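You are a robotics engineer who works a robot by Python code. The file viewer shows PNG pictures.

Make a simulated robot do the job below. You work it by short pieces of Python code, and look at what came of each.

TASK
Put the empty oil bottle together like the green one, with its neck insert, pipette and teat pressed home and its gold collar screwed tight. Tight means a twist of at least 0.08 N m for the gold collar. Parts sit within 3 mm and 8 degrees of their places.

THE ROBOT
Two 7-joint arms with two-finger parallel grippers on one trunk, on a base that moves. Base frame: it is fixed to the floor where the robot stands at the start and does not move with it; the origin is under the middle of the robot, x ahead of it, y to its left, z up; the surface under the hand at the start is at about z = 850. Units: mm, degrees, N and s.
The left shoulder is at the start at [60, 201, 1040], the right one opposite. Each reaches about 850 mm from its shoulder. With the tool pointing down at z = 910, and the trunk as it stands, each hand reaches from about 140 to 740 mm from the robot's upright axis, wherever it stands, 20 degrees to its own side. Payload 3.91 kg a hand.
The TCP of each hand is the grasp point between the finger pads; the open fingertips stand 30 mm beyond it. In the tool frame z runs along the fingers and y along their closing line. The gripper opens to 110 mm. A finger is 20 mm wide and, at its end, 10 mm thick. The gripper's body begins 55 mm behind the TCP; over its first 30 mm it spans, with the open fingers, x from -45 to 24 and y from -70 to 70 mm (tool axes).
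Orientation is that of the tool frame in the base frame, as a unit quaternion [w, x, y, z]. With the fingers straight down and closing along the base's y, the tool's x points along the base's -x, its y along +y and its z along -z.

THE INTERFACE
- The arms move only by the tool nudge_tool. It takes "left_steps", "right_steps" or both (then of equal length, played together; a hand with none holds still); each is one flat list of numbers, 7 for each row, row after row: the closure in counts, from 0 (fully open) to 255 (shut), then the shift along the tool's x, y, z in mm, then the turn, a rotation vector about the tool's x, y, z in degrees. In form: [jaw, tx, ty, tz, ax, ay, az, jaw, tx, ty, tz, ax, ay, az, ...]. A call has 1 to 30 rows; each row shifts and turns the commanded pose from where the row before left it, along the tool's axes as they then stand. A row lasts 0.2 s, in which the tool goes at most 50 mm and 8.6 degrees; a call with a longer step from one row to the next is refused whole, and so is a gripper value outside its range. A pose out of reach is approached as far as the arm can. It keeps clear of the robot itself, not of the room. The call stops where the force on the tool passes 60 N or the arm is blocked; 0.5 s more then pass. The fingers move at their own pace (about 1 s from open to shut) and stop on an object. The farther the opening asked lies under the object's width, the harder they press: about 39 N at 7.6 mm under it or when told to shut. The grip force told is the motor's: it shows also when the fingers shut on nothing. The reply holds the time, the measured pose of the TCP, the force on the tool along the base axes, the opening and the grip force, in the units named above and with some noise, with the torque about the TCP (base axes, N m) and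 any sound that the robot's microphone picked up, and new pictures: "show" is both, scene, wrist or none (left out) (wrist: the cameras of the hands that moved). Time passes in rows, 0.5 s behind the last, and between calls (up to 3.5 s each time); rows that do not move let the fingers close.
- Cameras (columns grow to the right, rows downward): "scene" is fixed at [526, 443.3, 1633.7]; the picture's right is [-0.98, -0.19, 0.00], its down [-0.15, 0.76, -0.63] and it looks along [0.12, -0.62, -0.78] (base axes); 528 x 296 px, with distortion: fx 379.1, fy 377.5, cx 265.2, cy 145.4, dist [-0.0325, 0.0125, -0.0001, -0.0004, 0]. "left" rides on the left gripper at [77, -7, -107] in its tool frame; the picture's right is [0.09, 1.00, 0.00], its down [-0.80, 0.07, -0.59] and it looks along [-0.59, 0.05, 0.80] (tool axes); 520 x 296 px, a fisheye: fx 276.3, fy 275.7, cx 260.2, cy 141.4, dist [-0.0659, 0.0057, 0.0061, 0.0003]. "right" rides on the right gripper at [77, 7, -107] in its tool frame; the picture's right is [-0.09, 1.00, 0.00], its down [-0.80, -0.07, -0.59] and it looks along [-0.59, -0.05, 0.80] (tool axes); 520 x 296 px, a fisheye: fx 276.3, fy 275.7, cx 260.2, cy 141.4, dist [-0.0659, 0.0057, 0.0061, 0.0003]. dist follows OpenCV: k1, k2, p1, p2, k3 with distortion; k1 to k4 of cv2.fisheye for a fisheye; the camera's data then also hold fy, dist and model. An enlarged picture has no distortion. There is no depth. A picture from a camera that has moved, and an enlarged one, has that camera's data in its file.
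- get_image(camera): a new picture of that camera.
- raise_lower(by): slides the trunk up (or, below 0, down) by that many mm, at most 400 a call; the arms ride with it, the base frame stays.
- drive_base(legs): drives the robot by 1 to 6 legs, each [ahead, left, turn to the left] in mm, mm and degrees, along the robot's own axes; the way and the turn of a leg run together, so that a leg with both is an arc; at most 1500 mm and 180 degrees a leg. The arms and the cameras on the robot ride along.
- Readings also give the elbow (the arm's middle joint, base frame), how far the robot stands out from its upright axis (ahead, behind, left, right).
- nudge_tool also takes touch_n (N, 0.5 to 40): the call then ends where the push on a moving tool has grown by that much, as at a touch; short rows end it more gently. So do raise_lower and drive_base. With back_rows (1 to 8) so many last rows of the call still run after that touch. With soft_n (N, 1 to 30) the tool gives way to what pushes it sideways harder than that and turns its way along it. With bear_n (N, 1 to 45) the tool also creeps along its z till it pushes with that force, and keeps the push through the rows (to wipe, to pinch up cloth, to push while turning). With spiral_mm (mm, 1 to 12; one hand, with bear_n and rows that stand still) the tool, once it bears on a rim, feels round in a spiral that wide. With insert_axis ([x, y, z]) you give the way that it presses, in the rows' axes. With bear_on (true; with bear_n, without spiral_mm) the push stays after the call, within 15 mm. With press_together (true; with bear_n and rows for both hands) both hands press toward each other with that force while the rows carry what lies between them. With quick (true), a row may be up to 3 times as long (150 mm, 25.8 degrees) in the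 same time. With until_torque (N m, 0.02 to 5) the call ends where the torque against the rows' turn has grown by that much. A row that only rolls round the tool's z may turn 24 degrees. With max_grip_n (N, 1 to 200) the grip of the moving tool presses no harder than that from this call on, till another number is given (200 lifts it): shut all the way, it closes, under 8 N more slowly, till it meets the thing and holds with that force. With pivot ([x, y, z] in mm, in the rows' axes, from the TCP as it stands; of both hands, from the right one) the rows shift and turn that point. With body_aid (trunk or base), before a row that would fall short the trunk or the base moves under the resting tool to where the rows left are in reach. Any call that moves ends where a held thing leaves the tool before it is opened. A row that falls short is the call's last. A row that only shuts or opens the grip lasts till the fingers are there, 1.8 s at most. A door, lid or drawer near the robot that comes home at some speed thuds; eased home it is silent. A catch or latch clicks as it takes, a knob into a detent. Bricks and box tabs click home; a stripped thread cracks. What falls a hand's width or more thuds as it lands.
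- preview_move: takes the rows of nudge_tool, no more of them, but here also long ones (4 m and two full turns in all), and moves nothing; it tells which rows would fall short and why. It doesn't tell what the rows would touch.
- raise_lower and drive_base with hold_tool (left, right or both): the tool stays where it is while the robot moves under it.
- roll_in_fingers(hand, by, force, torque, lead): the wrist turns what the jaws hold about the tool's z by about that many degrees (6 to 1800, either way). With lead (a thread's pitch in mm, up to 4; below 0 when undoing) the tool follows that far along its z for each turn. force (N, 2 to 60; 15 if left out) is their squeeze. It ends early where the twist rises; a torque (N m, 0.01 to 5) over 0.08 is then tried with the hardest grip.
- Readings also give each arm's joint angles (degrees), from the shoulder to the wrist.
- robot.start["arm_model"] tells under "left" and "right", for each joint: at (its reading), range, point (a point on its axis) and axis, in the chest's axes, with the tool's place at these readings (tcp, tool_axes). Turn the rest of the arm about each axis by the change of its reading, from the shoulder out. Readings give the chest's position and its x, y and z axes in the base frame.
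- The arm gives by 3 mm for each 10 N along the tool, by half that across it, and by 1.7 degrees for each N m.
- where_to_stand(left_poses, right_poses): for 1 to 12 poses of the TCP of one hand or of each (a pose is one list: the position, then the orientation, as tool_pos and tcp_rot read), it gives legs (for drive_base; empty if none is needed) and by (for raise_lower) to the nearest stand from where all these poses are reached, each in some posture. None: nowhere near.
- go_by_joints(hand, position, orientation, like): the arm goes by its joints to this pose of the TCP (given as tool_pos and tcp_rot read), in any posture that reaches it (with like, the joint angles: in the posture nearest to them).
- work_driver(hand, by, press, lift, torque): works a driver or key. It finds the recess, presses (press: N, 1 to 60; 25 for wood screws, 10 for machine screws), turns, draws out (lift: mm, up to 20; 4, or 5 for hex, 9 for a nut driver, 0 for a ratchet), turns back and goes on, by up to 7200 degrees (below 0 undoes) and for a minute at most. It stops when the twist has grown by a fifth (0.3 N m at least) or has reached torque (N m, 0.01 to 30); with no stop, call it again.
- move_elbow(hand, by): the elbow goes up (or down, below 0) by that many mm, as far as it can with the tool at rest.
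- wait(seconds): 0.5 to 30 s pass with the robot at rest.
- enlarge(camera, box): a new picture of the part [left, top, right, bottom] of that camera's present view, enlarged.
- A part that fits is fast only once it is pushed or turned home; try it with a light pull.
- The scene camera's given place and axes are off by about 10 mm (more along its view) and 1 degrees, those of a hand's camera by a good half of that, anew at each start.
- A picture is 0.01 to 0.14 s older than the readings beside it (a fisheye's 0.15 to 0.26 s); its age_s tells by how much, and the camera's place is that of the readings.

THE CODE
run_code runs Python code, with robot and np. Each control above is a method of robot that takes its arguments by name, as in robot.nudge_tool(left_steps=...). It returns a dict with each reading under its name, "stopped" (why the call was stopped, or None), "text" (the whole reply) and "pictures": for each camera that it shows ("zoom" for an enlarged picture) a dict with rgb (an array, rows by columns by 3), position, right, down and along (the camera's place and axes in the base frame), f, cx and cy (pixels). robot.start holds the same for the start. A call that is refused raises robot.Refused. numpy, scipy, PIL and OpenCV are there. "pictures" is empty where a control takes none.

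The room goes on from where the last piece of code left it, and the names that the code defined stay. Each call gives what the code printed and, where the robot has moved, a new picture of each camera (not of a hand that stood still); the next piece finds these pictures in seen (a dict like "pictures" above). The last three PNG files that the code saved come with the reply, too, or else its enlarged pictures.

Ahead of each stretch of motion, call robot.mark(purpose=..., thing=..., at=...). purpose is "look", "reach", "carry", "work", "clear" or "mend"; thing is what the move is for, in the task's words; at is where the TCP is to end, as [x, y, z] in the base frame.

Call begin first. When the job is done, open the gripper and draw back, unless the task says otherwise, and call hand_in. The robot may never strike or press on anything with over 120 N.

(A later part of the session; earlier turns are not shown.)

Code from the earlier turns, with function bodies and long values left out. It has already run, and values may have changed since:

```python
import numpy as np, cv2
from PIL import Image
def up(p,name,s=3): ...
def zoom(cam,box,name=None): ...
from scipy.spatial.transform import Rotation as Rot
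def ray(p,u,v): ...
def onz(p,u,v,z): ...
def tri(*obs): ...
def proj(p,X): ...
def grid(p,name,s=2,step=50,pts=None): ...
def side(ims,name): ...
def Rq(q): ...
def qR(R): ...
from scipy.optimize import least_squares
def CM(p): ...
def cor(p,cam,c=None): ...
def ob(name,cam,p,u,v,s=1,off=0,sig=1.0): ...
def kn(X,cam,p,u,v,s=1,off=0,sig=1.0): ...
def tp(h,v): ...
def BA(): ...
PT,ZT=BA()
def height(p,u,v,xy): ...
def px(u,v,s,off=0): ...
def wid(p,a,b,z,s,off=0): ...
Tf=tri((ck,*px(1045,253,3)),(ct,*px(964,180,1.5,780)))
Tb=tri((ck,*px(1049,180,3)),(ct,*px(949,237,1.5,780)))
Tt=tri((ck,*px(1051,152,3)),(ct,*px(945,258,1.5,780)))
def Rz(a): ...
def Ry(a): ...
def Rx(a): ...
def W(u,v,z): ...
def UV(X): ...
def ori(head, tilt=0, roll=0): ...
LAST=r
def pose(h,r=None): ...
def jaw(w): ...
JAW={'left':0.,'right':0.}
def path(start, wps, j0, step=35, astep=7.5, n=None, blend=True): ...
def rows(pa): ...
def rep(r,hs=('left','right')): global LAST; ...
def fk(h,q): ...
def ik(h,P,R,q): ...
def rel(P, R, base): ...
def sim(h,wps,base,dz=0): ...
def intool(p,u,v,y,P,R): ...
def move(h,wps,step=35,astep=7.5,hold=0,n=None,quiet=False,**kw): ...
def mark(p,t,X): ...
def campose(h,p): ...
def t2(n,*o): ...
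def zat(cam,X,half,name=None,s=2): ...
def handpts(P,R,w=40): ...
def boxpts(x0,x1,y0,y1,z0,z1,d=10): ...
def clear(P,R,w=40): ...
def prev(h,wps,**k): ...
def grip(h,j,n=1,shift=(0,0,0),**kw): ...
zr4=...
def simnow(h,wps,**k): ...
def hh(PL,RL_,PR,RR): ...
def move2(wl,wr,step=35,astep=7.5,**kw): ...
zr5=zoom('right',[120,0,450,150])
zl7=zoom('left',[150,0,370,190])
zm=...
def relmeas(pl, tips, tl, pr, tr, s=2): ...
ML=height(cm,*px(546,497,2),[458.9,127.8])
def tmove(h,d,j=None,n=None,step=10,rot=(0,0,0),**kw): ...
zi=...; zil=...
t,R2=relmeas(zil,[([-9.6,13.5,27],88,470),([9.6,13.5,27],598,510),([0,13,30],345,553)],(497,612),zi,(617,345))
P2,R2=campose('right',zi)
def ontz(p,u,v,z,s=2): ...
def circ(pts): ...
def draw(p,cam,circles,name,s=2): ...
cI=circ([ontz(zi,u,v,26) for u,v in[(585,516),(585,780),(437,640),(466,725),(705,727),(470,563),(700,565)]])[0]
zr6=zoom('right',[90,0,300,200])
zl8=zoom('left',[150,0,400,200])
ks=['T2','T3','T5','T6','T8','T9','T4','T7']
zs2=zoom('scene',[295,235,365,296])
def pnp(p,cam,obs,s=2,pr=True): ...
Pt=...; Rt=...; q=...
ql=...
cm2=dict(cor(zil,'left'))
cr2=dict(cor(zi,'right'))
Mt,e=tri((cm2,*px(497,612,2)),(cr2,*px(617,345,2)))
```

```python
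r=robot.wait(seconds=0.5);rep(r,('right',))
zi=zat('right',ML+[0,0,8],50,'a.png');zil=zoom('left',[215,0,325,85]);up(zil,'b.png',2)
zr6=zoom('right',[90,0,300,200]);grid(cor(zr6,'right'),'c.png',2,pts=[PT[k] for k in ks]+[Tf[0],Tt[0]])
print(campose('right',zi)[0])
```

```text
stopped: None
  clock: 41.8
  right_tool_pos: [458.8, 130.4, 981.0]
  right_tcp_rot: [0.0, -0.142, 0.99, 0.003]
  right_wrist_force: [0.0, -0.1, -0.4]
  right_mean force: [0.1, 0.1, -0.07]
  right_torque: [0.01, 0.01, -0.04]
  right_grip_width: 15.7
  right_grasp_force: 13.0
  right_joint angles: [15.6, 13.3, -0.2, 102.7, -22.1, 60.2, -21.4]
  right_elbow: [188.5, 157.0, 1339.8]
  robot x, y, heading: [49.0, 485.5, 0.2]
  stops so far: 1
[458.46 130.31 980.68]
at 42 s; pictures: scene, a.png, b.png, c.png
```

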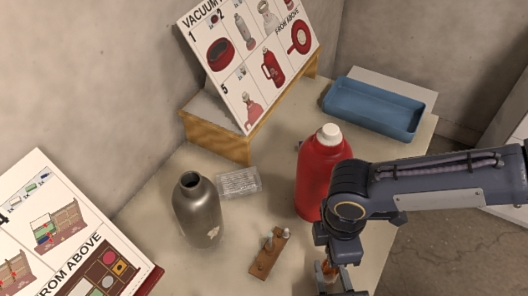

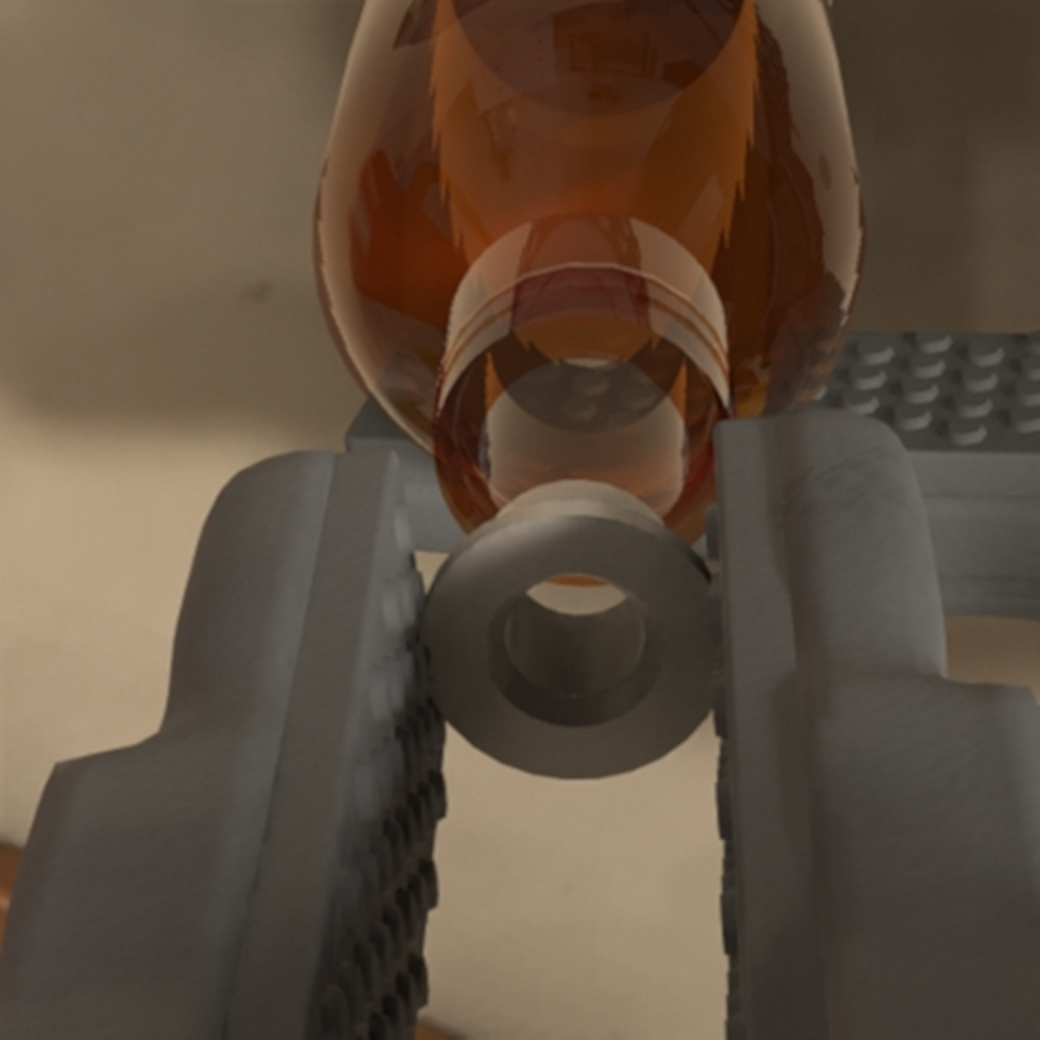

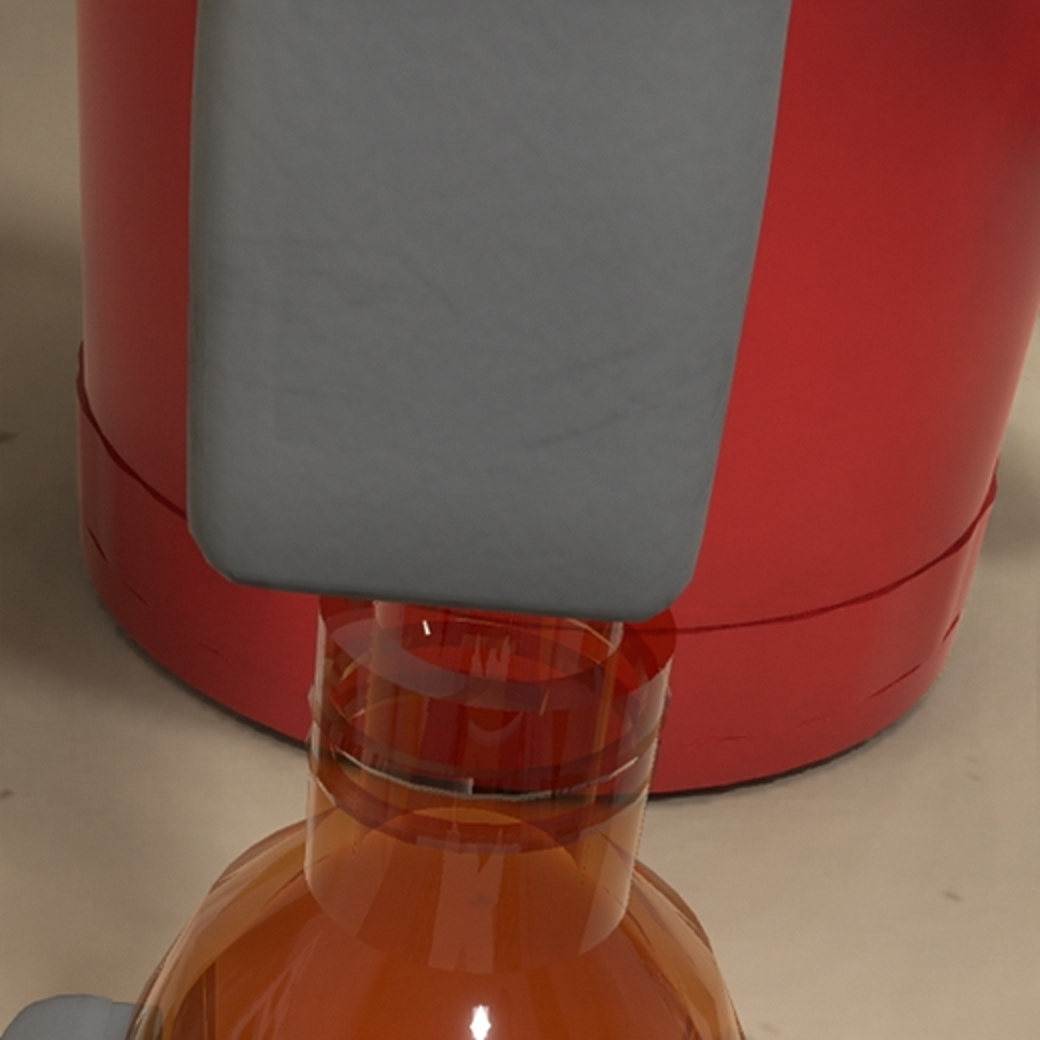

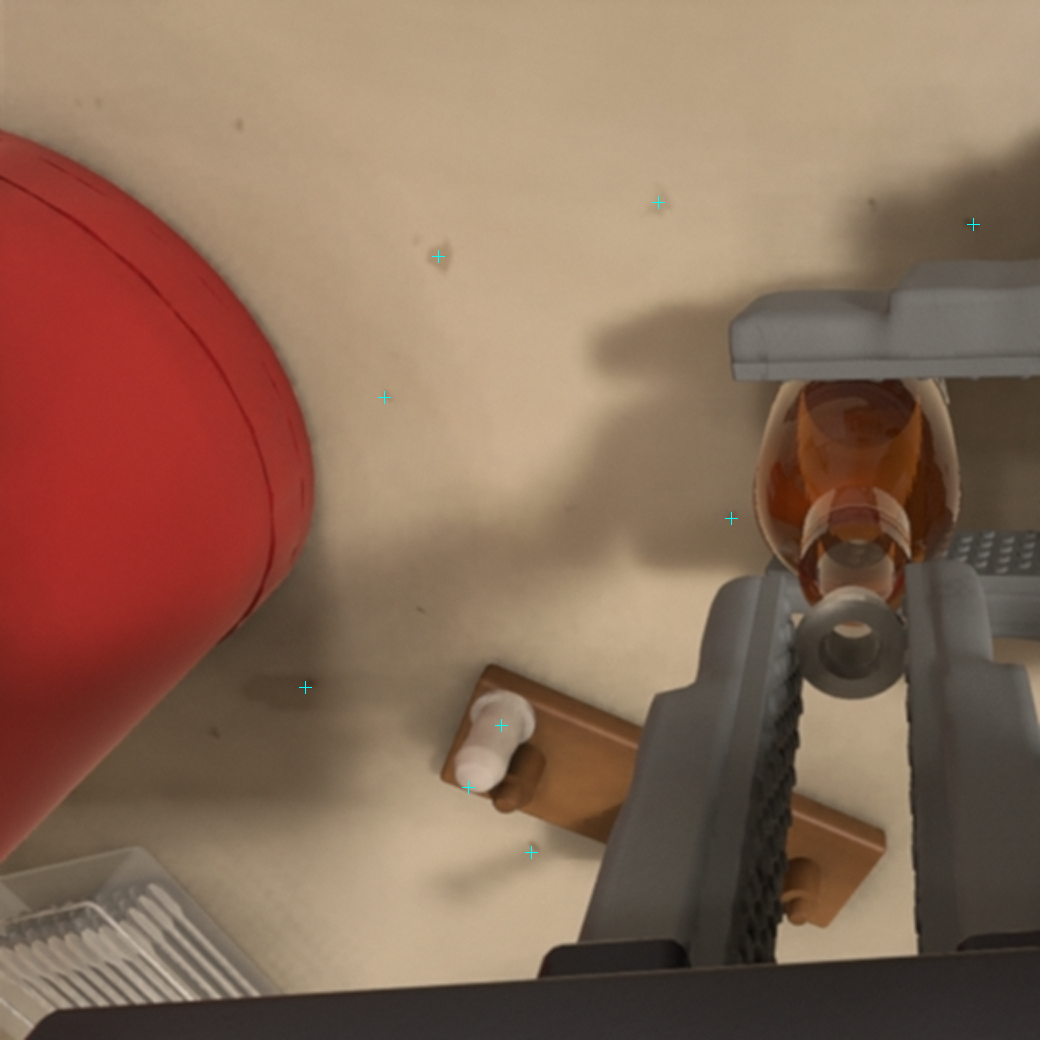

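```python
P2,R2=campose('right',zi);cl=cor(zil,'left');cr=cor(zi,'right')
def onty(pl,u,v,y,P2,R2,s=2):
    o,d=ray(cor(pl,'left'),*px(u,v,s));o=R2.T@(o-P2);d=R2.T@d;return o+d*(y-o[1])/d[1]
for dy in(0,-3):
    a,b=onty(zil,188,480,12+dy,P2,R2),onty(zil,706,520,11+dy,P2,R2);print('finger',a,b,(a+b)/2,'tip',onty(zil,445,604,13.5+dy,P2,R2),'mouth',onty(zil,497,612,1.5+dy,P2,R2))
for zz in(41,43,45): print('mouth',zz,circ([ontz(zi,u,v,zz) for u,v in[(433,450),(465,535),(578,586),(586,313),(700,538),(729,415)]]))
for zz in(24,25,26): print('flange',zz,circ([ontz(zi,u,v,zz) for u,v in[(574,515),(576,778),(425,640),(456,724),(700,718),(460,561),(690,563)]]))
```

```text
finger [-12.7   12.    28.25] [ 9.19 11.   28.24] [-1.76 11.5  28.25] tip [-1.56 13.5  31.83] mouth [ 1.39  1.5  38.39]
finger [-12.96   9.    29.71] [ 9.63  8.   29.69] [-1.67  8.5  29.7 ] tip [-1.46 10.5  33.44] mouth [ 1.57 -1.5  40.  ]
mouth 41 (array([2.59, 0.59]), np.float64(17.721153213471283), array([-0.05,  0.05, -0.02,  0.02,  0.01, -0.01]))
mouth 43 (array([1.58, 0.46]), np.float64(17.96797719642032), array([-0.05,  0.05, -0.02,  0.02,  0.01, -0.01]))
mouth 45 (array([0.56, 0.32]), np.float64(18.214801179369353), array([-0.05,  0.06, -0.02,  0.02,  0.01, -0.01]))
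flange 24 (array([-0.48,  0.06]), np.float64(16.398342722856924), array([ 0.07,  0.12, -0.05, -0.04, -0.1 , -0.01, -0.  ]))
flange 25 (array([-1.08, -0.02]), np.float64(16.527878201644423), array([ 0.07,  0.12, -0.05, -0.04, -0.1 , -0.01, -0.  ]))
flange 26 (array([-1.68, -0.1 ]), np.float64(16.65741368043192), array([ 0.07,  0.12, -0.05, -0.04, -0.1 , -0.01, -0.  ]))
at 42 s; pictures: none, as the robot has not moved
```

```python
def tmove(h,d,j=None,n=None,step=10,rot=(0,0,0),hold=2,**kw):
    d=np.array(d,float);n=n or max(1,int(np.ceil(np.linalg.norm(d)/step)));j=JAW[h] if j is None else j
    r=robot.nudge_tool(**{h+'_steps':[int(round(j)),*[float(x) for x in d/n],*[float(x)/n for x in rot]]*n+[int(round(j)),0,0,0,0,0,0]*hold},**kw);JAW[h]=j;rep(r,(h,));return r
BOXR=[205,50,305,150];BOXL=[215,0,325,85]
def look():
    global zi,zil
    zi=zoom('right',BOXR);up(zi,'a.png',2);zil=zoom('left',BOXL);up(zil,'b.png',2);print('campose',campose('right',zi)[0])
r=tmove('right',[3.8,0.6,2.5],n=2);look()
```

```text
stopped: None
  clock: 42.7
  right_tool_pos: [453.5, 126.9, 978.4]
  right_tcp_rot: [0.0, -0.142, 0.99, 0.003]
  right_wrist_force: [0.3, -0.1, -0.3]
  right_mean force: [-0.58, 0.03, 0.35]
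  right_torque: [-0.02, 0.01, 0.01]
  right_grip_width: 15.7
  right_grasp_force: 13.0
  right_joint angles: [16.2, 12.6, -0.5, 103.8, -22.0, 59.5, -22.2]
  right_elbow: [181.9, 155.6, 1341.9]
  right joints allow a turn about the tool's z of: [200.0, -160.0]
  robot x, y, heading: [49.0, 485.5, 0.2]
  stops so far: 1
campose [450.67 126.49 978.8 ]
at 43 s; pictures: scene, right, a.png, b.png
```

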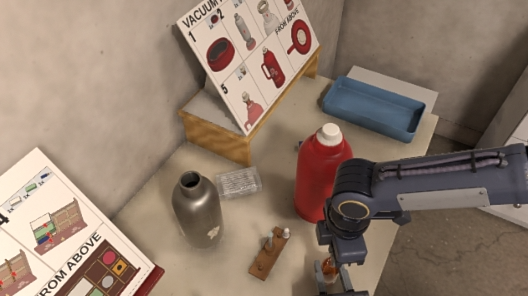

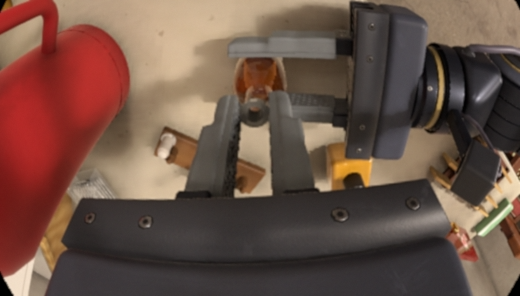

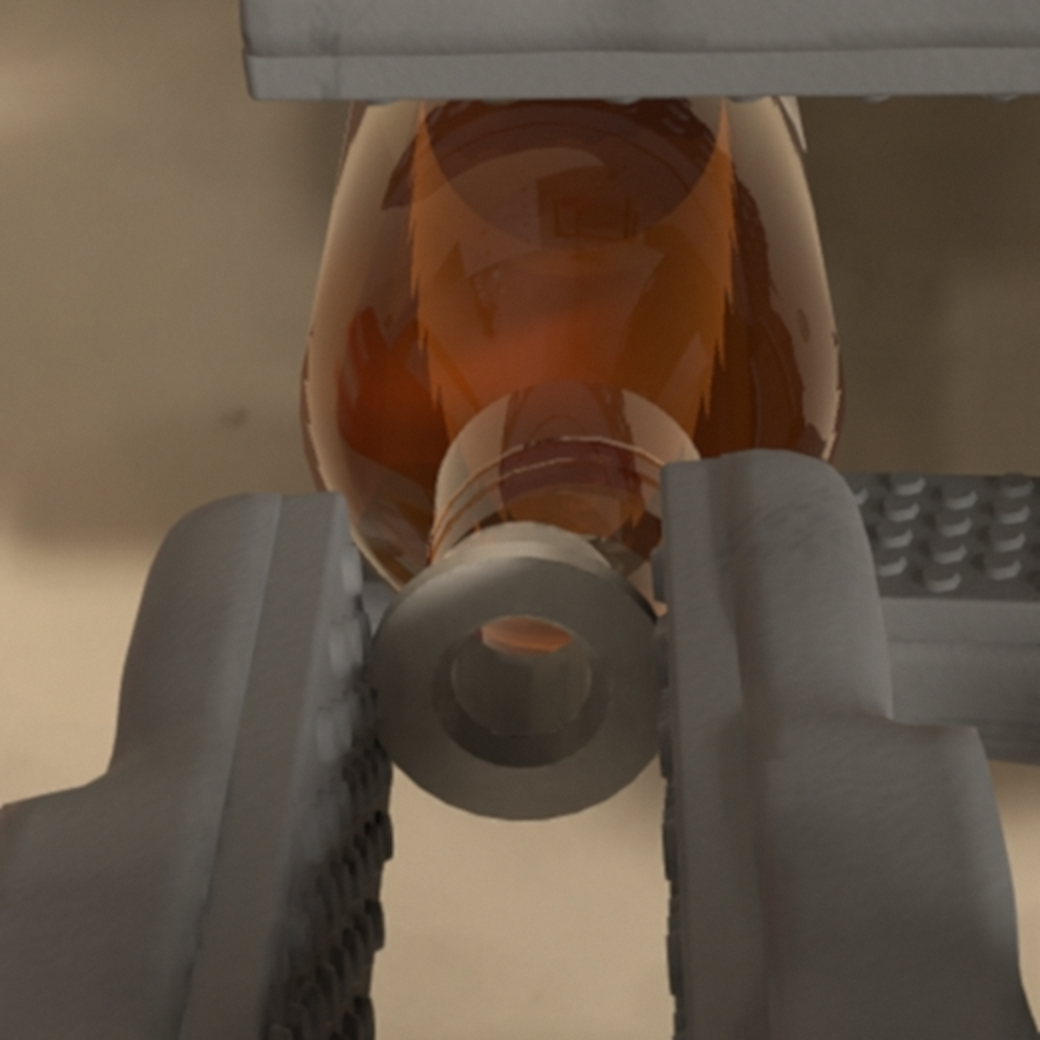

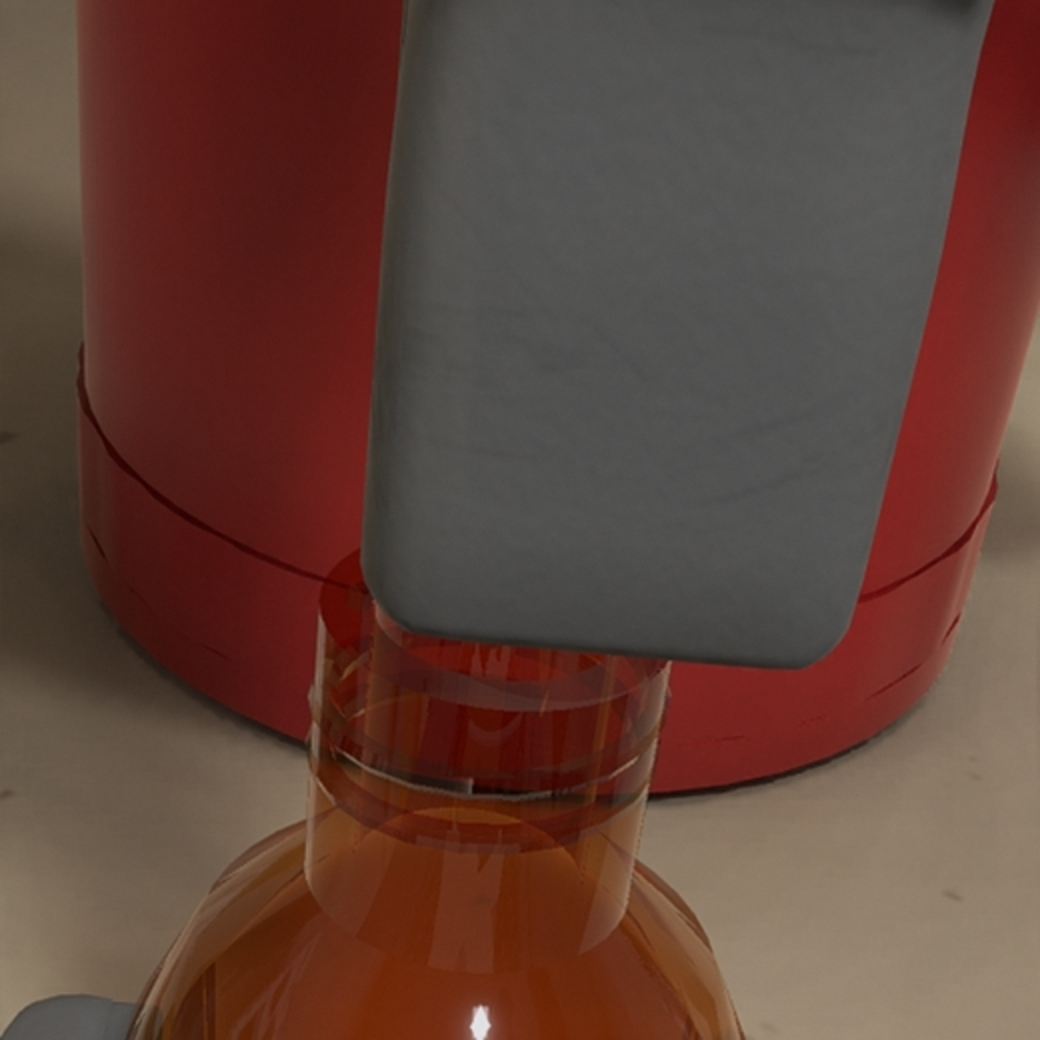

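```python
P2,R2=campose('right',zi)
def fx(l,r_,tip,yo=17):
    P2,R2=campose('right',zi)
    a,b=onty(zil,*l,yo-2,P2,R2),onty(zil,*r_,yo-2,P2,R2);m=onty(zil,497,612,2,P2,R2);tp_=onty(zil,*tip,yo,P2,R2)
    print('finger w',b[0]-a[0],'mouth x rel finger',m[0]-(a[0]+b[0])/2,'mouth z',m[2]-tp_[2]+30)
fx((363,530),(868,570),(612,650))
print('neck base',circ([ontz(zi,u,v,37.5+15.8) for u,v in[(566,380),(437,480),(690,445),(470,420),(640,397)]]))
print('shoulder',circ([ontz(zi,u,v,37.5+28) for u,v in[(301,410),(845,400),(345,535),(830,470),(390,582)]]))
```

```text
finger w 21.233822489242947 mouth x rel finger -3.885709649444548 mouth z 36.81704836826371
neck base (array([-4.54,  2.31]), np.float64(17.332212092007005), array([-0.01,  0.01, -0.01, -0.01,  0.02]))
shoulder (array([-3.69,  2.46]), np.float64(36.5998769722734), array([-0.05,  0.09,  0.05, -0.1 , -0.  ]))
at 43 s; pictures: none, as the robot has not moved
```

```python
r=tmove('right',[-2.6,2.0,0.5],n=2);look()
```

```text
stopped: None
  clock: 43.6
  right_tool_pos: [454.5, 130.8, 979.5]
  right_tcp_rot: [0.0, -0.142, 0.99, 0.003]
  right_wrist_force: [-1.2, 0.5, 0.0]
  right_mean force: [-0.25, 0.07, 0.06]
  right_torque: [0.0, 0.01, -0.01]
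  right_grip_width: 15.7
  right_grasp_force: 12.8
  right_joint angles: [15.9, 12.7, -0.4, 103.7, -22.1, 59.8, -21.7]
  right_elbow: [184.0, 155.6, 1342.5]
  right joints allow a turn about the tool's z of: [200.0, -160.0]
  robot x, y, heading: [49.0, 485.5, 0.2]
  stops so far: 1
campose [453.44 128.87 980.05]
at 44 s; pictures: scene, a.png, b.png
```

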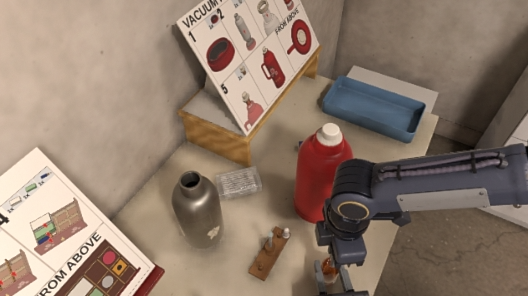

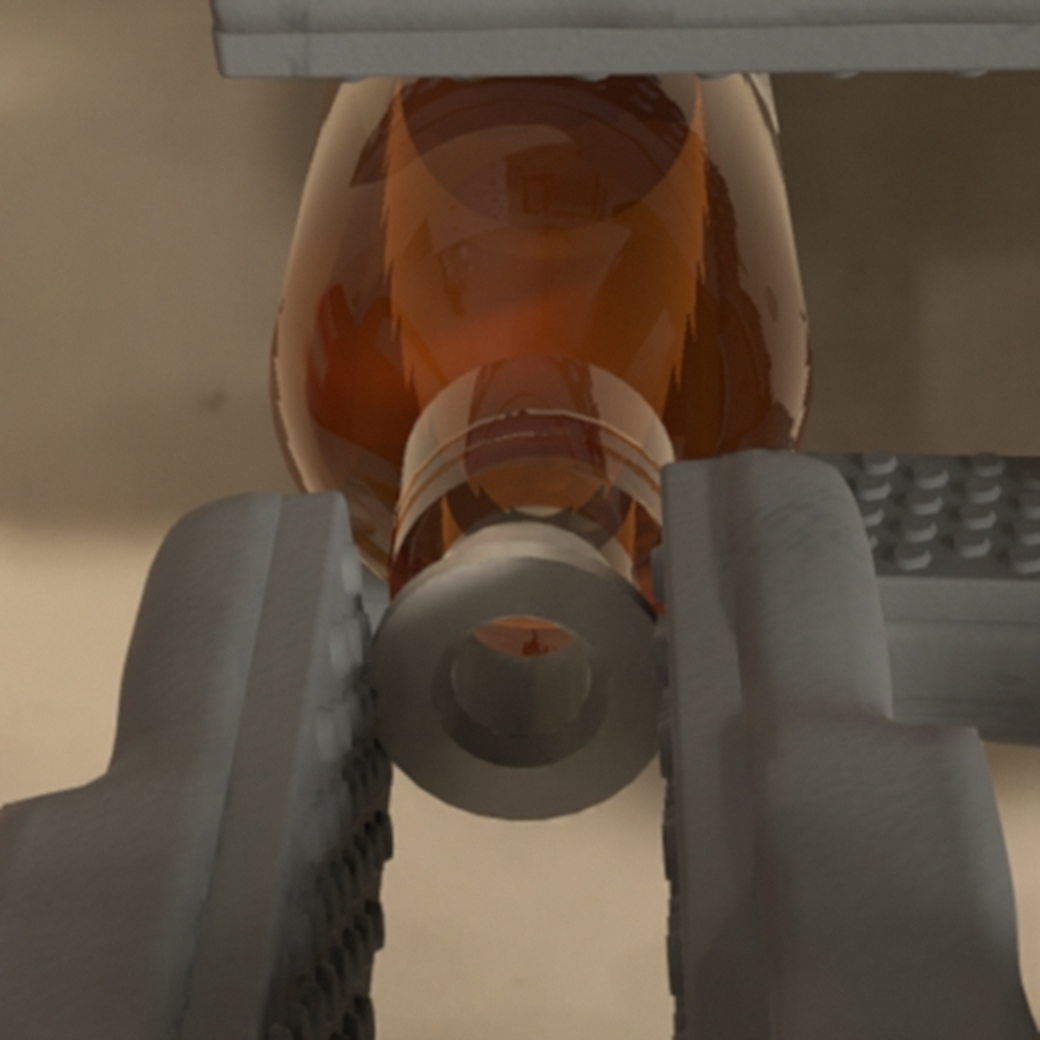

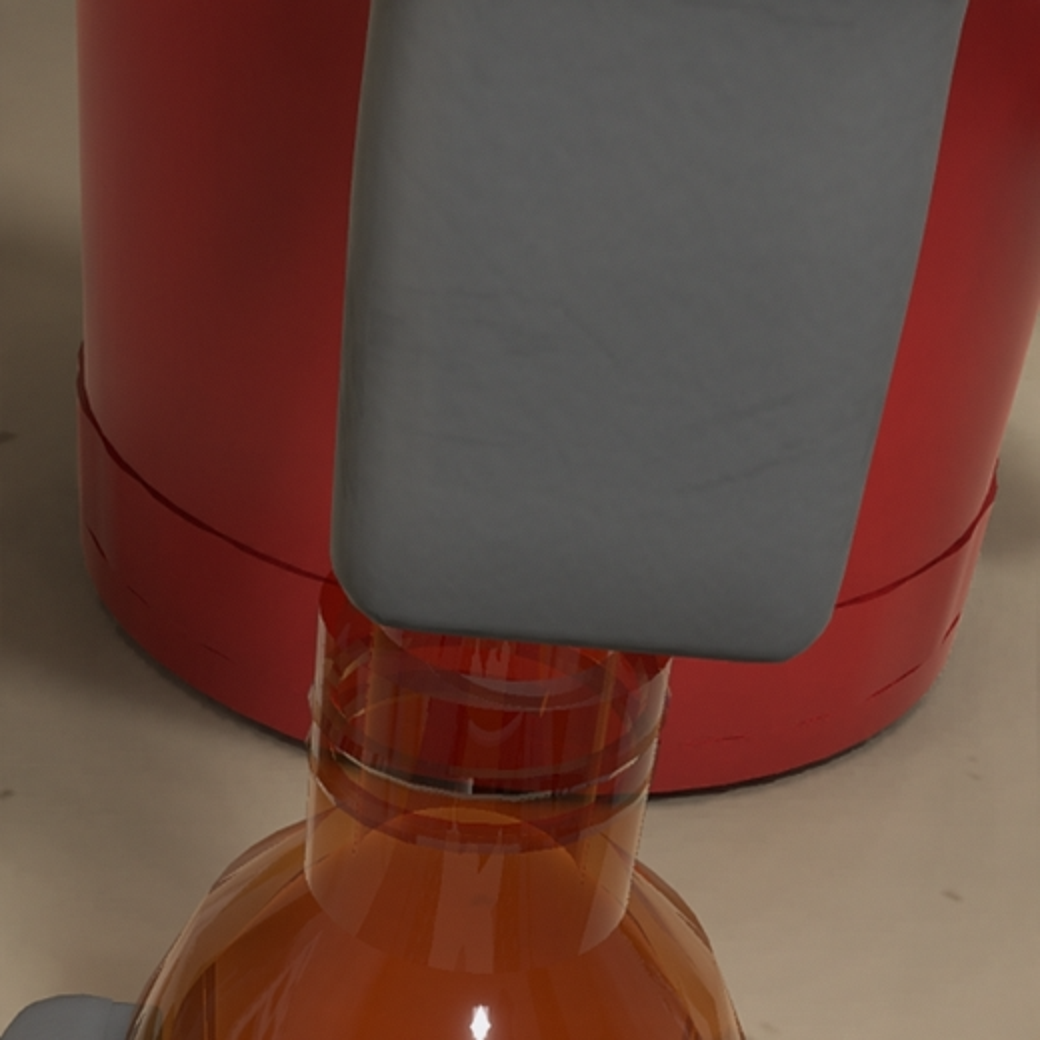

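```python
fx((332,530),(843,570),(585,645))
r=tmove('right',[-2.0,0.2,2.0],n=2);look()
```

```text
finger w 21.128436039236732 mouth x rel finger -2.65535548151602 mouth z 36.95789143623877
stopped: None
  clock: 44.5
  right_tool_pos: [455.2, 130.6, 977.0]
  right_tcp_rot: [0.0, -0.14, 0.99, 0.002]
  right_wrist_force: [0.0, 0.4, -0.6]
  right_mean force: [0.01, -0.47, 0.06]
  right_torque: [0.0, 0.0, 0.01]
  right_grip_width: 15.7
  right_grasp_force: 13.5
  right_joint angles: [15.9, 13.2, -0.4, 103.5, -22.1, 59.4, -21.6]
  right_elbow: [187.2, 154.5, 1344.9]
  right joints allow a turn about the tool's z of: [200.0, -160.0]
  robot x, y, heading: [49.0, 485.5, 0.2]
  stops so far: 1
campose [454.94 129.35 977.56]
at 45 s; pictures: scene, a.png, b.png
```

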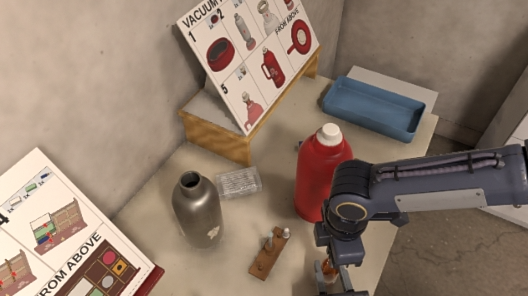

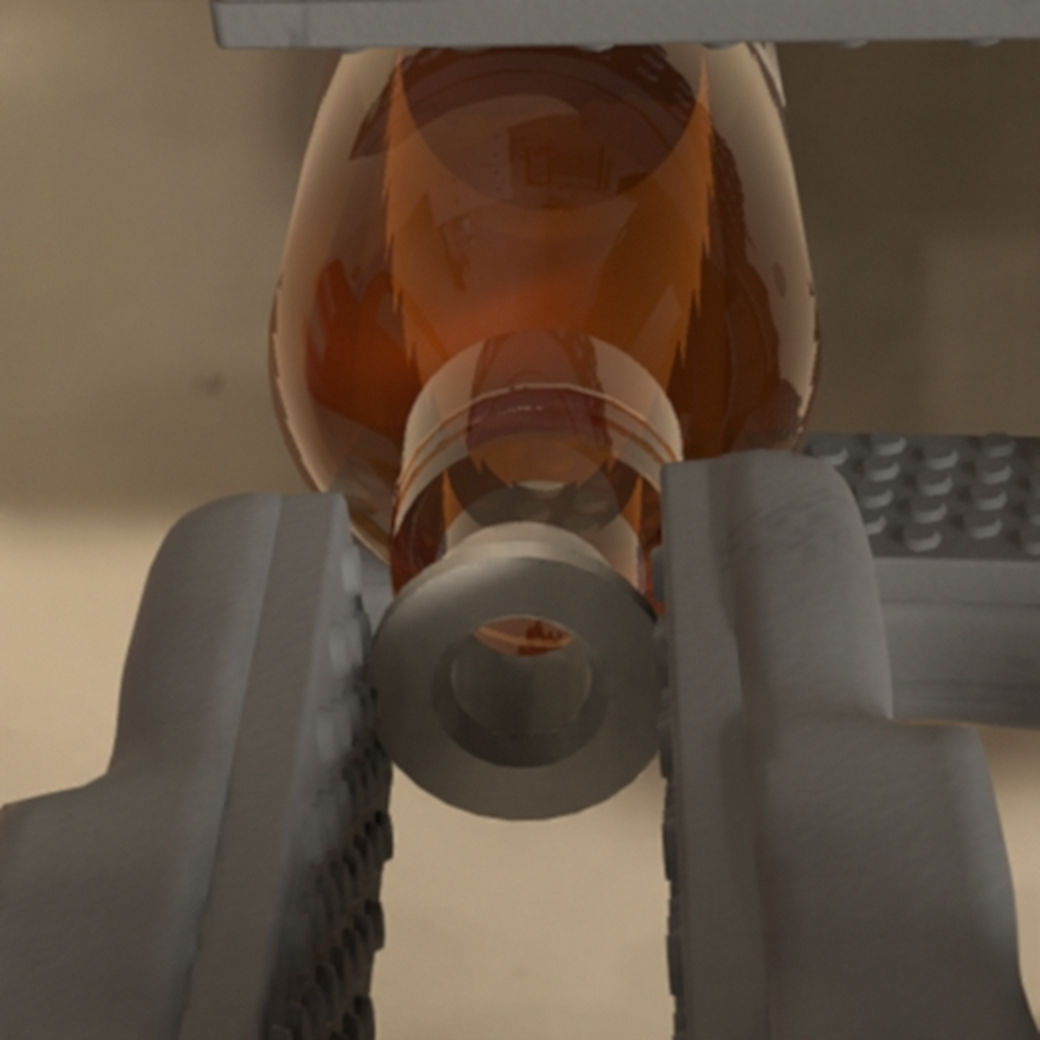

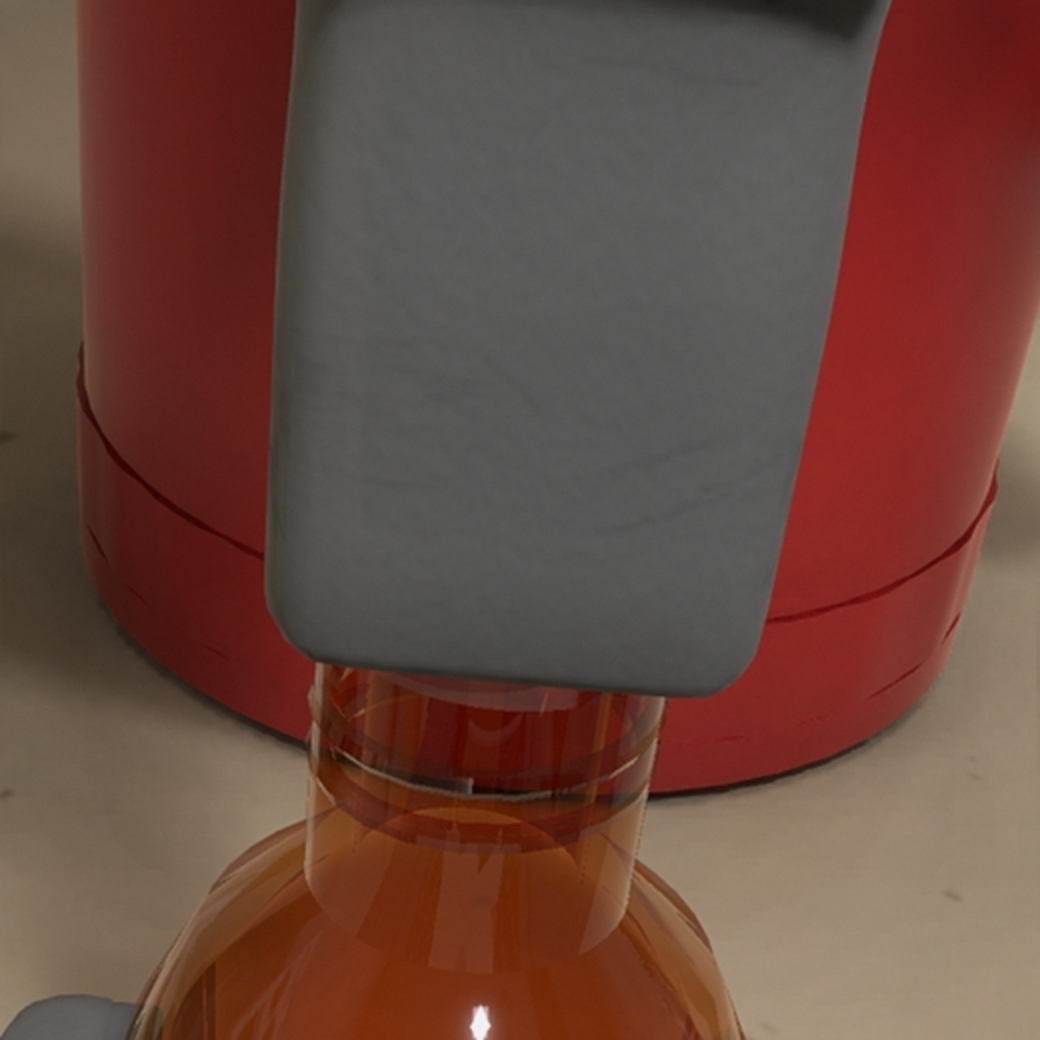

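```python
fx((266,560),(768,610),(515,680))
print('neck base',circ([ontz(zi,u,v,35.5+15.8) for u,v in[(541,328),(407,425),(678,420),(440,370),(630,352)]]))
mark('work','neck insert',pose('right')[0]-[0,0,6])
r=robot.nudge_tool(right_steps=[255,0.3,0.4,1,0,0,0]+[255,0,0,1,0,0,0]*8,touch_n=5);rep(r)
r=robot.wait(seconds=0.5);rep(r);look()
```

```text
finger w 21.048984766995897 mouth x rel finger 0.02978184380829685 mouth z 35.06831179234106
neck base (array([-0.14,  1.1 ]), np.float64(17.509247604588264), array([-0.06,  0.05, -0.06, -0.05,  0.12]))
stopped: stopped in row 4 (right hand): the force on the tool changed by as much as was asked; the commanded pose now lies on the row's line, as far along as the tool got
  clock: 45.8
  left_tool_pos: [451.4, 140.9, 896.9]
  left_tcp_rot: [0.379, 0.621, -0.469, 0.5]
  left_wrist_force: [-0.1, 0.1, -0.7]
  left_torque: [-0.02, 0.03, 0.0]
  left_grip_width: 35.6
  left_grasp_force: 39.5
  left_joint angles: [-37.8, 76.3, 11.6, 88.4, 148.0, 39.6, -7.9]
  left_elbow: [372.0, 529.5, 1184.0]
  right_tool_pos: [455.0, 130.4, 976.9]
  right_tcp_rot: [0.0, -0.142, 0.99, 0.003]
  right_wrist_force: [-0.3, 0.0, 0.1]
  right_torque: [0.03, -0.01, 0.04]
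  right_grip_width: 15.7
  right_grasp_force: 13.2
  right_joint angles: [15.9, 13.2, -0.4, 103.5, -22.1, 59.5, -21.7]
  right_elbow: [187.2, 154.5, 1344.9]
  right joints allow a turn about the tool's z of: [200.0, -160.0]
  robot x, y, heading: [49.0, 485.5, 0.2]
  stops so far: 1
  stopped in row 4 (right hand): the force on the tool changed by as much as was asked; the commanded pose now lies on the row's line, as far along as the tool got
stopped: None
  clock: 46.3
  left_tool_pos: [451.4, 140.9, 896.9]
  left_tcp_rot: [0.379, 0.621, -0.469, 0.5]
  left_wrist_force: [0.7, 0.6, -0.2]
  left_mean force: [0.21, 0.2, 0.07]
  left_torque: [0.01, 0.0, -0.03]
  left_grip_width: 35.6
  left_grasp_force: 39.1
  left_joint angles: [-37.8, 76.3, 11.6, 88.4, 148.0, 39.6, -7.9]
  left_elbow: [372.0, 529.5, 1184.0]
  right_tool_pos: [455.0, 130.5, 976.9]
  right_tcp_rot: [0.0, -0.142, 0.99, 0.003]
  right_wrist_force: [-0.1, -0.7, 1.4]
  right_mean force: [0.05, -0.22, 0.62]
  right_torque: [0.0, -0.03, -0.01]
  right_grip_width: 15.7
  right_grasp_force: 13.0
  right_joint angles: [15.9, 13.2, -0.4, 103.5, -22.1, 59.4, -21.7]
  right_elbow: [187.2, 154.5, 1344.9]
  robot x, y, heading: [49.0, 485.5, 0.2]
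  stops so far: 1
campose [454.71 129.16 977.54]
at 46 s; pictures: scene, a.png, b.png
```

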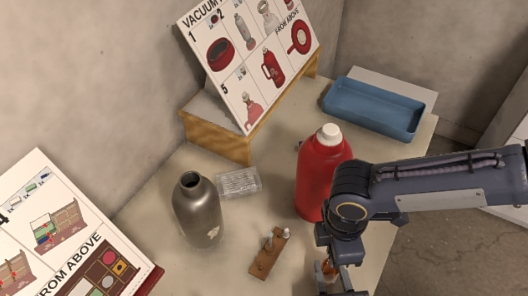

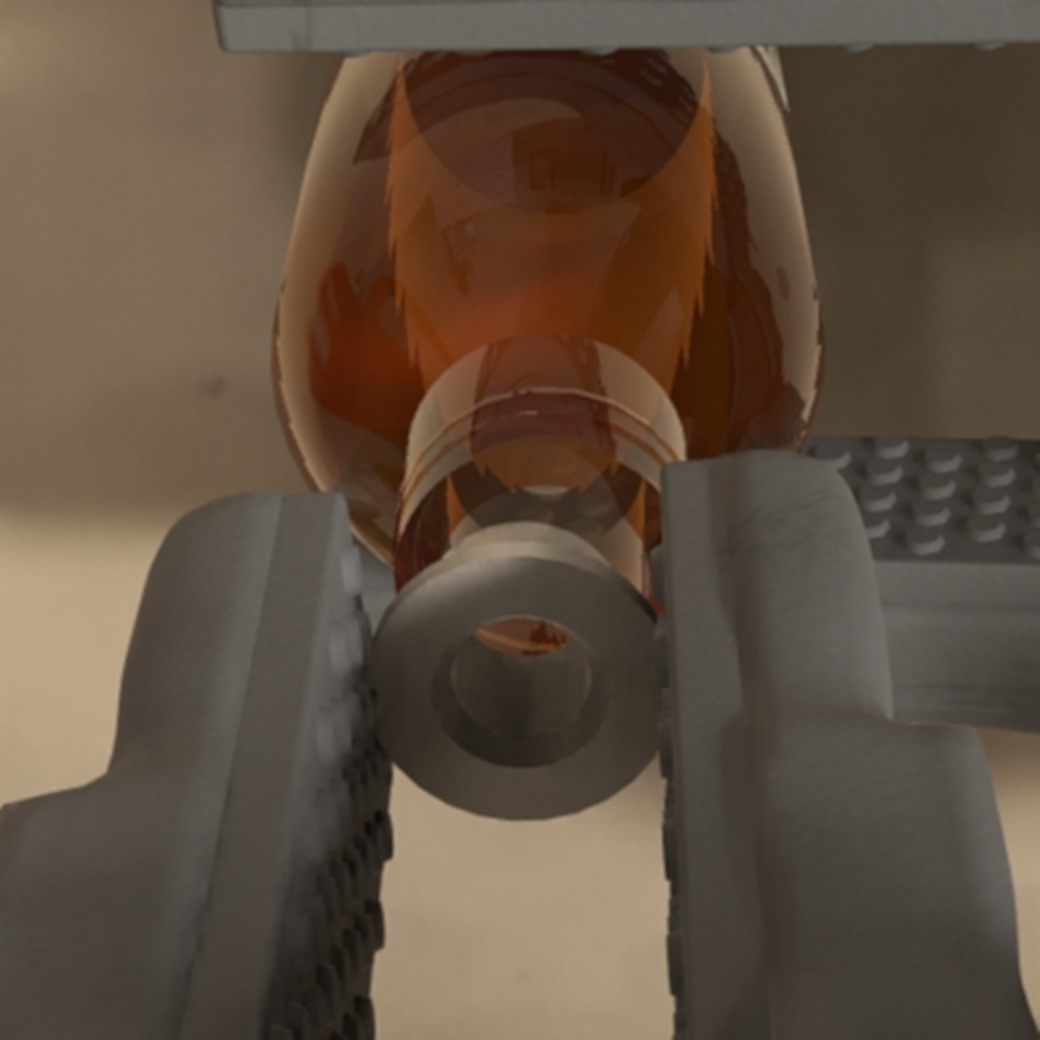

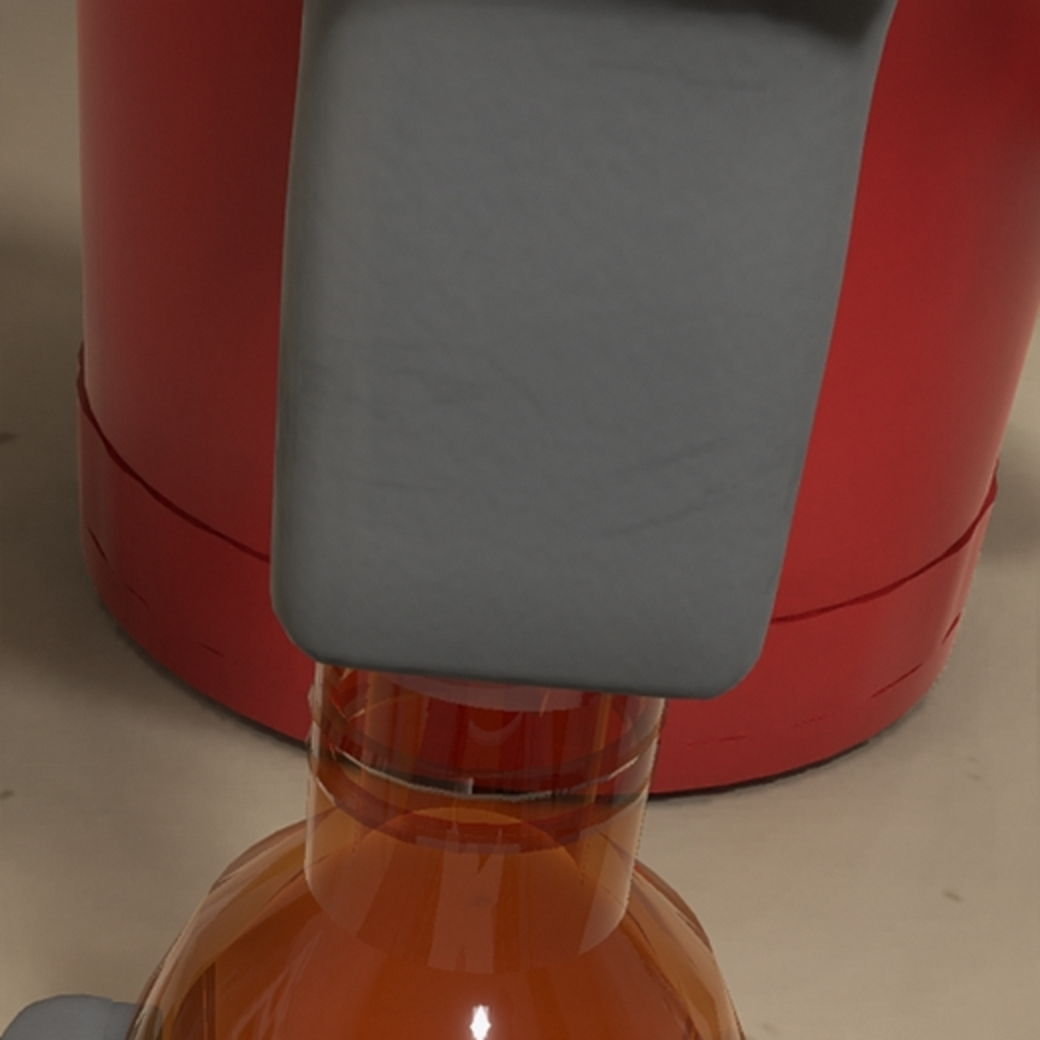

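```python
r=tmove('right',[0.3,1.3,-0.2],n=1);look()
```

```text
stopped: None
  clock: 47.0
  right_tool_pos: [455.5, 130.3, 977.2]
  right_tcp_rot: [0.0, -0.142, 0.99, 0.003]
  right_wrist_force: [0.0, -0.1, 0.0]
  right_mean force: [0.31, -0.16, -0.14]
  right_torque: [-0.02, -0.01, -0.01]
  right_grip_width: 15.7
  right_grasp_force: 13.0
  right_joint angles: [15.8, 13.0, -0.4, 103.8, -22.2, 59.4, -21.4]
  right_elbow: [185.0, 155.1, 1343.3]
  right joints allow a turn about the tool's z of: [200.0, -160.0]
  robot x, y, heading: [49.0, 485.5, 0.2]
  stops so far: 1
campose [454.61 130.84 977.39]
at 47 s; pictures: scene, a.png, b.png
```

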